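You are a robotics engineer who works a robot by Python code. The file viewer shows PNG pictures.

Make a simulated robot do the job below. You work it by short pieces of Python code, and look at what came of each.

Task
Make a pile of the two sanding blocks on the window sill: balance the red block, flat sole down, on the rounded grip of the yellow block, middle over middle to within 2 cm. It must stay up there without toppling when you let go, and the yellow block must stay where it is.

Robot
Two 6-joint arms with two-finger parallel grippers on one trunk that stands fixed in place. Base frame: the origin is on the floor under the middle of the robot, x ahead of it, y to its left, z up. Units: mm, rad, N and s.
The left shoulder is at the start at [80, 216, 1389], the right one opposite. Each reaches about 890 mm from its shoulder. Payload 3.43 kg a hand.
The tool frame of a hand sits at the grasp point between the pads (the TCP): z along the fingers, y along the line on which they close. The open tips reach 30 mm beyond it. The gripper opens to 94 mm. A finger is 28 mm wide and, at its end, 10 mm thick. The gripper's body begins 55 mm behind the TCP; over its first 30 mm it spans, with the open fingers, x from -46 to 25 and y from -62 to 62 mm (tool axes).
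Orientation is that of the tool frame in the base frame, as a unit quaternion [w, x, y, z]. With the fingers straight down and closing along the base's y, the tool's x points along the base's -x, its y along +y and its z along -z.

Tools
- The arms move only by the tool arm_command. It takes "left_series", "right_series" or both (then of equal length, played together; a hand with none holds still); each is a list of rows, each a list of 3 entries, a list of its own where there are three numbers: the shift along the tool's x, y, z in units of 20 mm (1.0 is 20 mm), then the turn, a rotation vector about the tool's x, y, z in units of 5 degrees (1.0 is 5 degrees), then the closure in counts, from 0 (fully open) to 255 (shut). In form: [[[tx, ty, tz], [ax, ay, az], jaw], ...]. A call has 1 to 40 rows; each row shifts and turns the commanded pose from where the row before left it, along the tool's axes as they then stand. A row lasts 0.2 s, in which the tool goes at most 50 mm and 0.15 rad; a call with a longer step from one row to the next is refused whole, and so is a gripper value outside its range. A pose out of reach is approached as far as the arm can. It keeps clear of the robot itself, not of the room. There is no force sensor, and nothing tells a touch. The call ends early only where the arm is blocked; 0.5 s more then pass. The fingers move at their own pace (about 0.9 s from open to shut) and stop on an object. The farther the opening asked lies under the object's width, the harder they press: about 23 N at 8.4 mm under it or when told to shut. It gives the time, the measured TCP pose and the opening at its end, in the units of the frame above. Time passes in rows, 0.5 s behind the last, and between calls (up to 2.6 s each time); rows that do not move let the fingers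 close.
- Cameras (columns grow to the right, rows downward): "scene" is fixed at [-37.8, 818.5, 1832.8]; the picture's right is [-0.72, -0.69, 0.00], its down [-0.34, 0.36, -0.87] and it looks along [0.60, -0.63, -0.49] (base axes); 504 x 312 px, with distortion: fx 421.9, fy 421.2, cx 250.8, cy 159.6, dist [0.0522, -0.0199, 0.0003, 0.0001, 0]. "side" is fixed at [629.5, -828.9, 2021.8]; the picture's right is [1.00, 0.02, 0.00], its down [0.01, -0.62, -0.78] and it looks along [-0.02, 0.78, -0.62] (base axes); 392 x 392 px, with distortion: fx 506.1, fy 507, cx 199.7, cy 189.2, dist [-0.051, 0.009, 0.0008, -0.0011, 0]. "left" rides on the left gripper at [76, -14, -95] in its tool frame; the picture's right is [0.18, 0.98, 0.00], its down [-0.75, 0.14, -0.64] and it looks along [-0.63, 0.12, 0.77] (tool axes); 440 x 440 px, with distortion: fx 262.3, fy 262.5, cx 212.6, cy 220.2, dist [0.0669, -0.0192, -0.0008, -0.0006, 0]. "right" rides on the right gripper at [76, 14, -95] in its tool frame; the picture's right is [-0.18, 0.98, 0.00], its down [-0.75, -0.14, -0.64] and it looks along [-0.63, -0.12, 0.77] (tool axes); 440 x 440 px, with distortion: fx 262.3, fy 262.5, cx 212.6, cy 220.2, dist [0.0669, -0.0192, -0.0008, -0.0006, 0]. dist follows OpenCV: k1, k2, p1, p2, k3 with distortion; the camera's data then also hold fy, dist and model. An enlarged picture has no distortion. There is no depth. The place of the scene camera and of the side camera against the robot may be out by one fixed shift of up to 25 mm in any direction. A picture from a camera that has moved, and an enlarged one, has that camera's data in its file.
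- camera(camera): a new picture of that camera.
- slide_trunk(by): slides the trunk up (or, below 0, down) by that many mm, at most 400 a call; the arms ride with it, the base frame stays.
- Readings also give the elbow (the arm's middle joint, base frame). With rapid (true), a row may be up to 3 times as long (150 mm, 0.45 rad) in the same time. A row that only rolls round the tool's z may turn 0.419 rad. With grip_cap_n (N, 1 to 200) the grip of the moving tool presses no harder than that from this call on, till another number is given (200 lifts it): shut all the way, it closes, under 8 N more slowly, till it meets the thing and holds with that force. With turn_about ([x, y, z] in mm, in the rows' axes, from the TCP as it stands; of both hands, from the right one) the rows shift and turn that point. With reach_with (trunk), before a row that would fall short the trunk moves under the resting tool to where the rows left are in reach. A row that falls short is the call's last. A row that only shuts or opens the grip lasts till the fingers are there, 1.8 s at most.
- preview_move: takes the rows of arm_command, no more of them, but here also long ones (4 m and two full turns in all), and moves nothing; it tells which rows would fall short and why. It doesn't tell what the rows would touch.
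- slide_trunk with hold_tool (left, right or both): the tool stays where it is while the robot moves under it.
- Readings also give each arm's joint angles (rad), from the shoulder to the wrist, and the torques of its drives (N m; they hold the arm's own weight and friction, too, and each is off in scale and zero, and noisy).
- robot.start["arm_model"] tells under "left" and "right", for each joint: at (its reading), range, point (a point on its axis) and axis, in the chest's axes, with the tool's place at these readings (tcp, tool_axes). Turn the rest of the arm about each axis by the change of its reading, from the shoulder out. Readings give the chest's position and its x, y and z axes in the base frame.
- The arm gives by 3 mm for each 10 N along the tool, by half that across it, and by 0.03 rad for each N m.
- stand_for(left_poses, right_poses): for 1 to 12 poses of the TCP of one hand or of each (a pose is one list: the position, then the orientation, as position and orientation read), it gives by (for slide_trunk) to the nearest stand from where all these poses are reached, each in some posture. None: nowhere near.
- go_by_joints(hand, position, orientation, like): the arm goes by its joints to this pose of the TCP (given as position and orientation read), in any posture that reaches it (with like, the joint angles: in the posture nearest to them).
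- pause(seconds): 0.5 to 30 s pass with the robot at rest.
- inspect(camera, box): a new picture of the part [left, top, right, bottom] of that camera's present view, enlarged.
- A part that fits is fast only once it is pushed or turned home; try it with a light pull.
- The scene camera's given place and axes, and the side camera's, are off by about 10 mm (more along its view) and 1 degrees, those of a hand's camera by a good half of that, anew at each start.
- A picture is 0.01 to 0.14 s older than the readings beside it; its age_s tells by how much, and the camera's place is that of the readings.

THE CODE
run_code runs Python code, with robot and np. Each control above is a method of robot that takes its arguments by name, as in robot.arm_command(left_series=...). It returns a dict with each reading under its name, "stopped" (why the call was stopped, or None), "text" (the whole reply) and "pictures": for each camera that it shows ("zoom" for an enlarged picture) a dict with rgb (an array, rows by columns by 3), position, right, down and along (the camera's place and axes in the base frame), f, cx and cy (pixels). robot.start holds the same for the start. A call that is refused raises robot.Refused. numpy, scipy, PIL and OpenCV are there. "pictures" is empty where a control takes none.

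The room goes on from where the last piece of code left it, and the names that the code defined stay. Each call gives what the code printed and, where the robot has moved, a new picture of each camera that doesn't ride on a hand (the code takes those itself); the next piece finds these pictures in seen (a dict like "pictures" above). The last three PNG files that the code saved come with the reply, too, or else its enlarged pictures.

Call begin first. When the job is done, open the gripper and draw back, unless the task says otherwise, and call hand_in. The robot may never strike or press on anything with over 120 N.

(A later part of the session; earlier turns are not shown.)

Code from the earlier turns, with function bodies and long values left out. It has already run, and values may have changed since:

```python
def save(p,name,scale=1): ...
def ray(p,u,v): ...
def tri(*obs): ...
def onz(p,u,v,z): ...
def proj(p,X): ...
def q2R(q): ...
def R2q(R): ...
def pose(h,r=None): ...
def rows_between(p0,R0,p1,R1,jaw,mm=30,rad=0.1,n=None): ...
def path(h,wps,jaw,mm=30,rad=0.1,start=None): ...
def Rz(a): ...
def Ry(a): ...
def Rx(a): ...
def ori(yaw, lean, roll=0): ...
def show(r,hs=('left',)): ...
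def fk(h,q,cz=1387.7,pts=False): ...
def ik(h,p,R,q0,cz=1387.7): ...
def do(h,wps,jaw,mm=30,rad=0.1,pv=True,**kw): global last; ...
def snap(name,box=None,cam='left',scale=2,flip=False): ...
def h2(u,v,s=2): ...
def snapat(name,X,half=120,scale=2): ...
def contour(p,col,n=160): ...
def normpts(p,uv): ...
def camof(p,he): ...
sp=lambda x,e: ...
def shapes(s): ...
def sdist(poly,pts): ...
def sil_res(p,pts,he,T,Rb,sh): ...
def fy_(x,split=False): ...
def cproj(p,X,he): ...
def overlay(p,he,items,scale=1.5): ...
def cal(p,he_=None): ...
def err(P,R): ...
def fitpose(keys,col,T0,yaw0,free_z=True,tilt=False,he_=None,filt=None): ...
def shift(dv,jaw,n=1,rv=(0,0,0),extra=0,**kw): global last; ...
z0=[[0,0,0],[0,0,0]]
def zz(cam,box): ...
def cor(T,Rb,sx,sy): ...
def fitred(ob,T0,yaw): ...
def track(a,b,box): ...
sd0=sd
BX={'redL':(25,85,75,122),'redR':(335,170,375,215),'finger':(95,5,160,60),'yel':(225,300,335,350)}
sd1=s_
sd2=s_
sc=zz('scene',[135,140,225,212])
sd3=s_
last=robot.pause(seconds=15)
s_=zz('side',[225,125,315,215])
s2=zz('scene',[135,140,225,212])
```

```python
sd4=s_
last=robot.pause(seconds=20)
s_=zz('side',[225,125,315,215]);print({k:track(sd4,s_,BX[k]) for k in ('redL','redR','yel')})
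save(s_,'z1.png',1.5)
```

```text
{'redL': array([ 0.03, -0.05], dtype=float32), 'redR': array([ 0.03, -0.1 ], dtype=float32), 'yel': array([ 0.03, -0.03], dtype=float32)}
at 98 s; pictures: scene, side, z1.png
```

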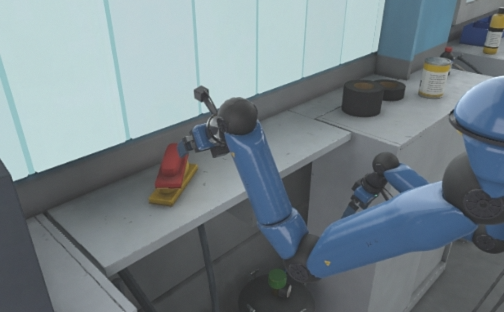

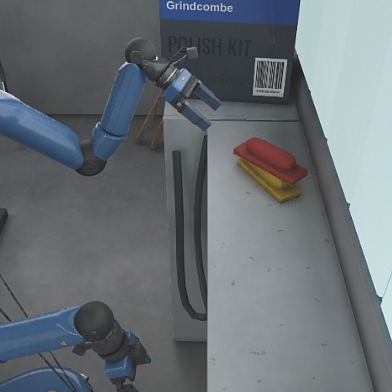

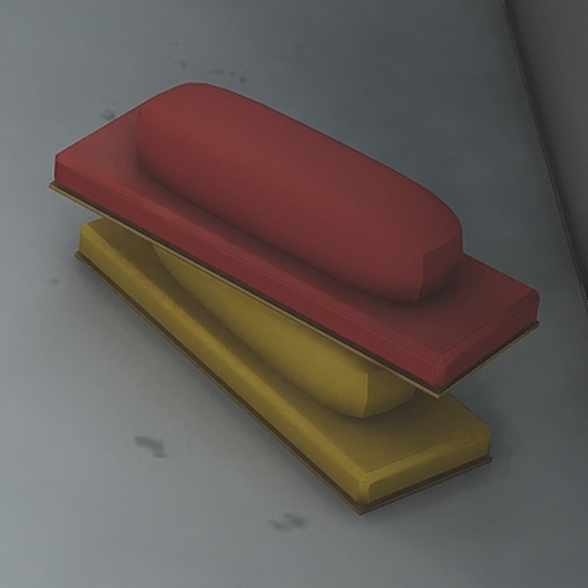

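Request:
hand_in()

```text
Handed in.
```

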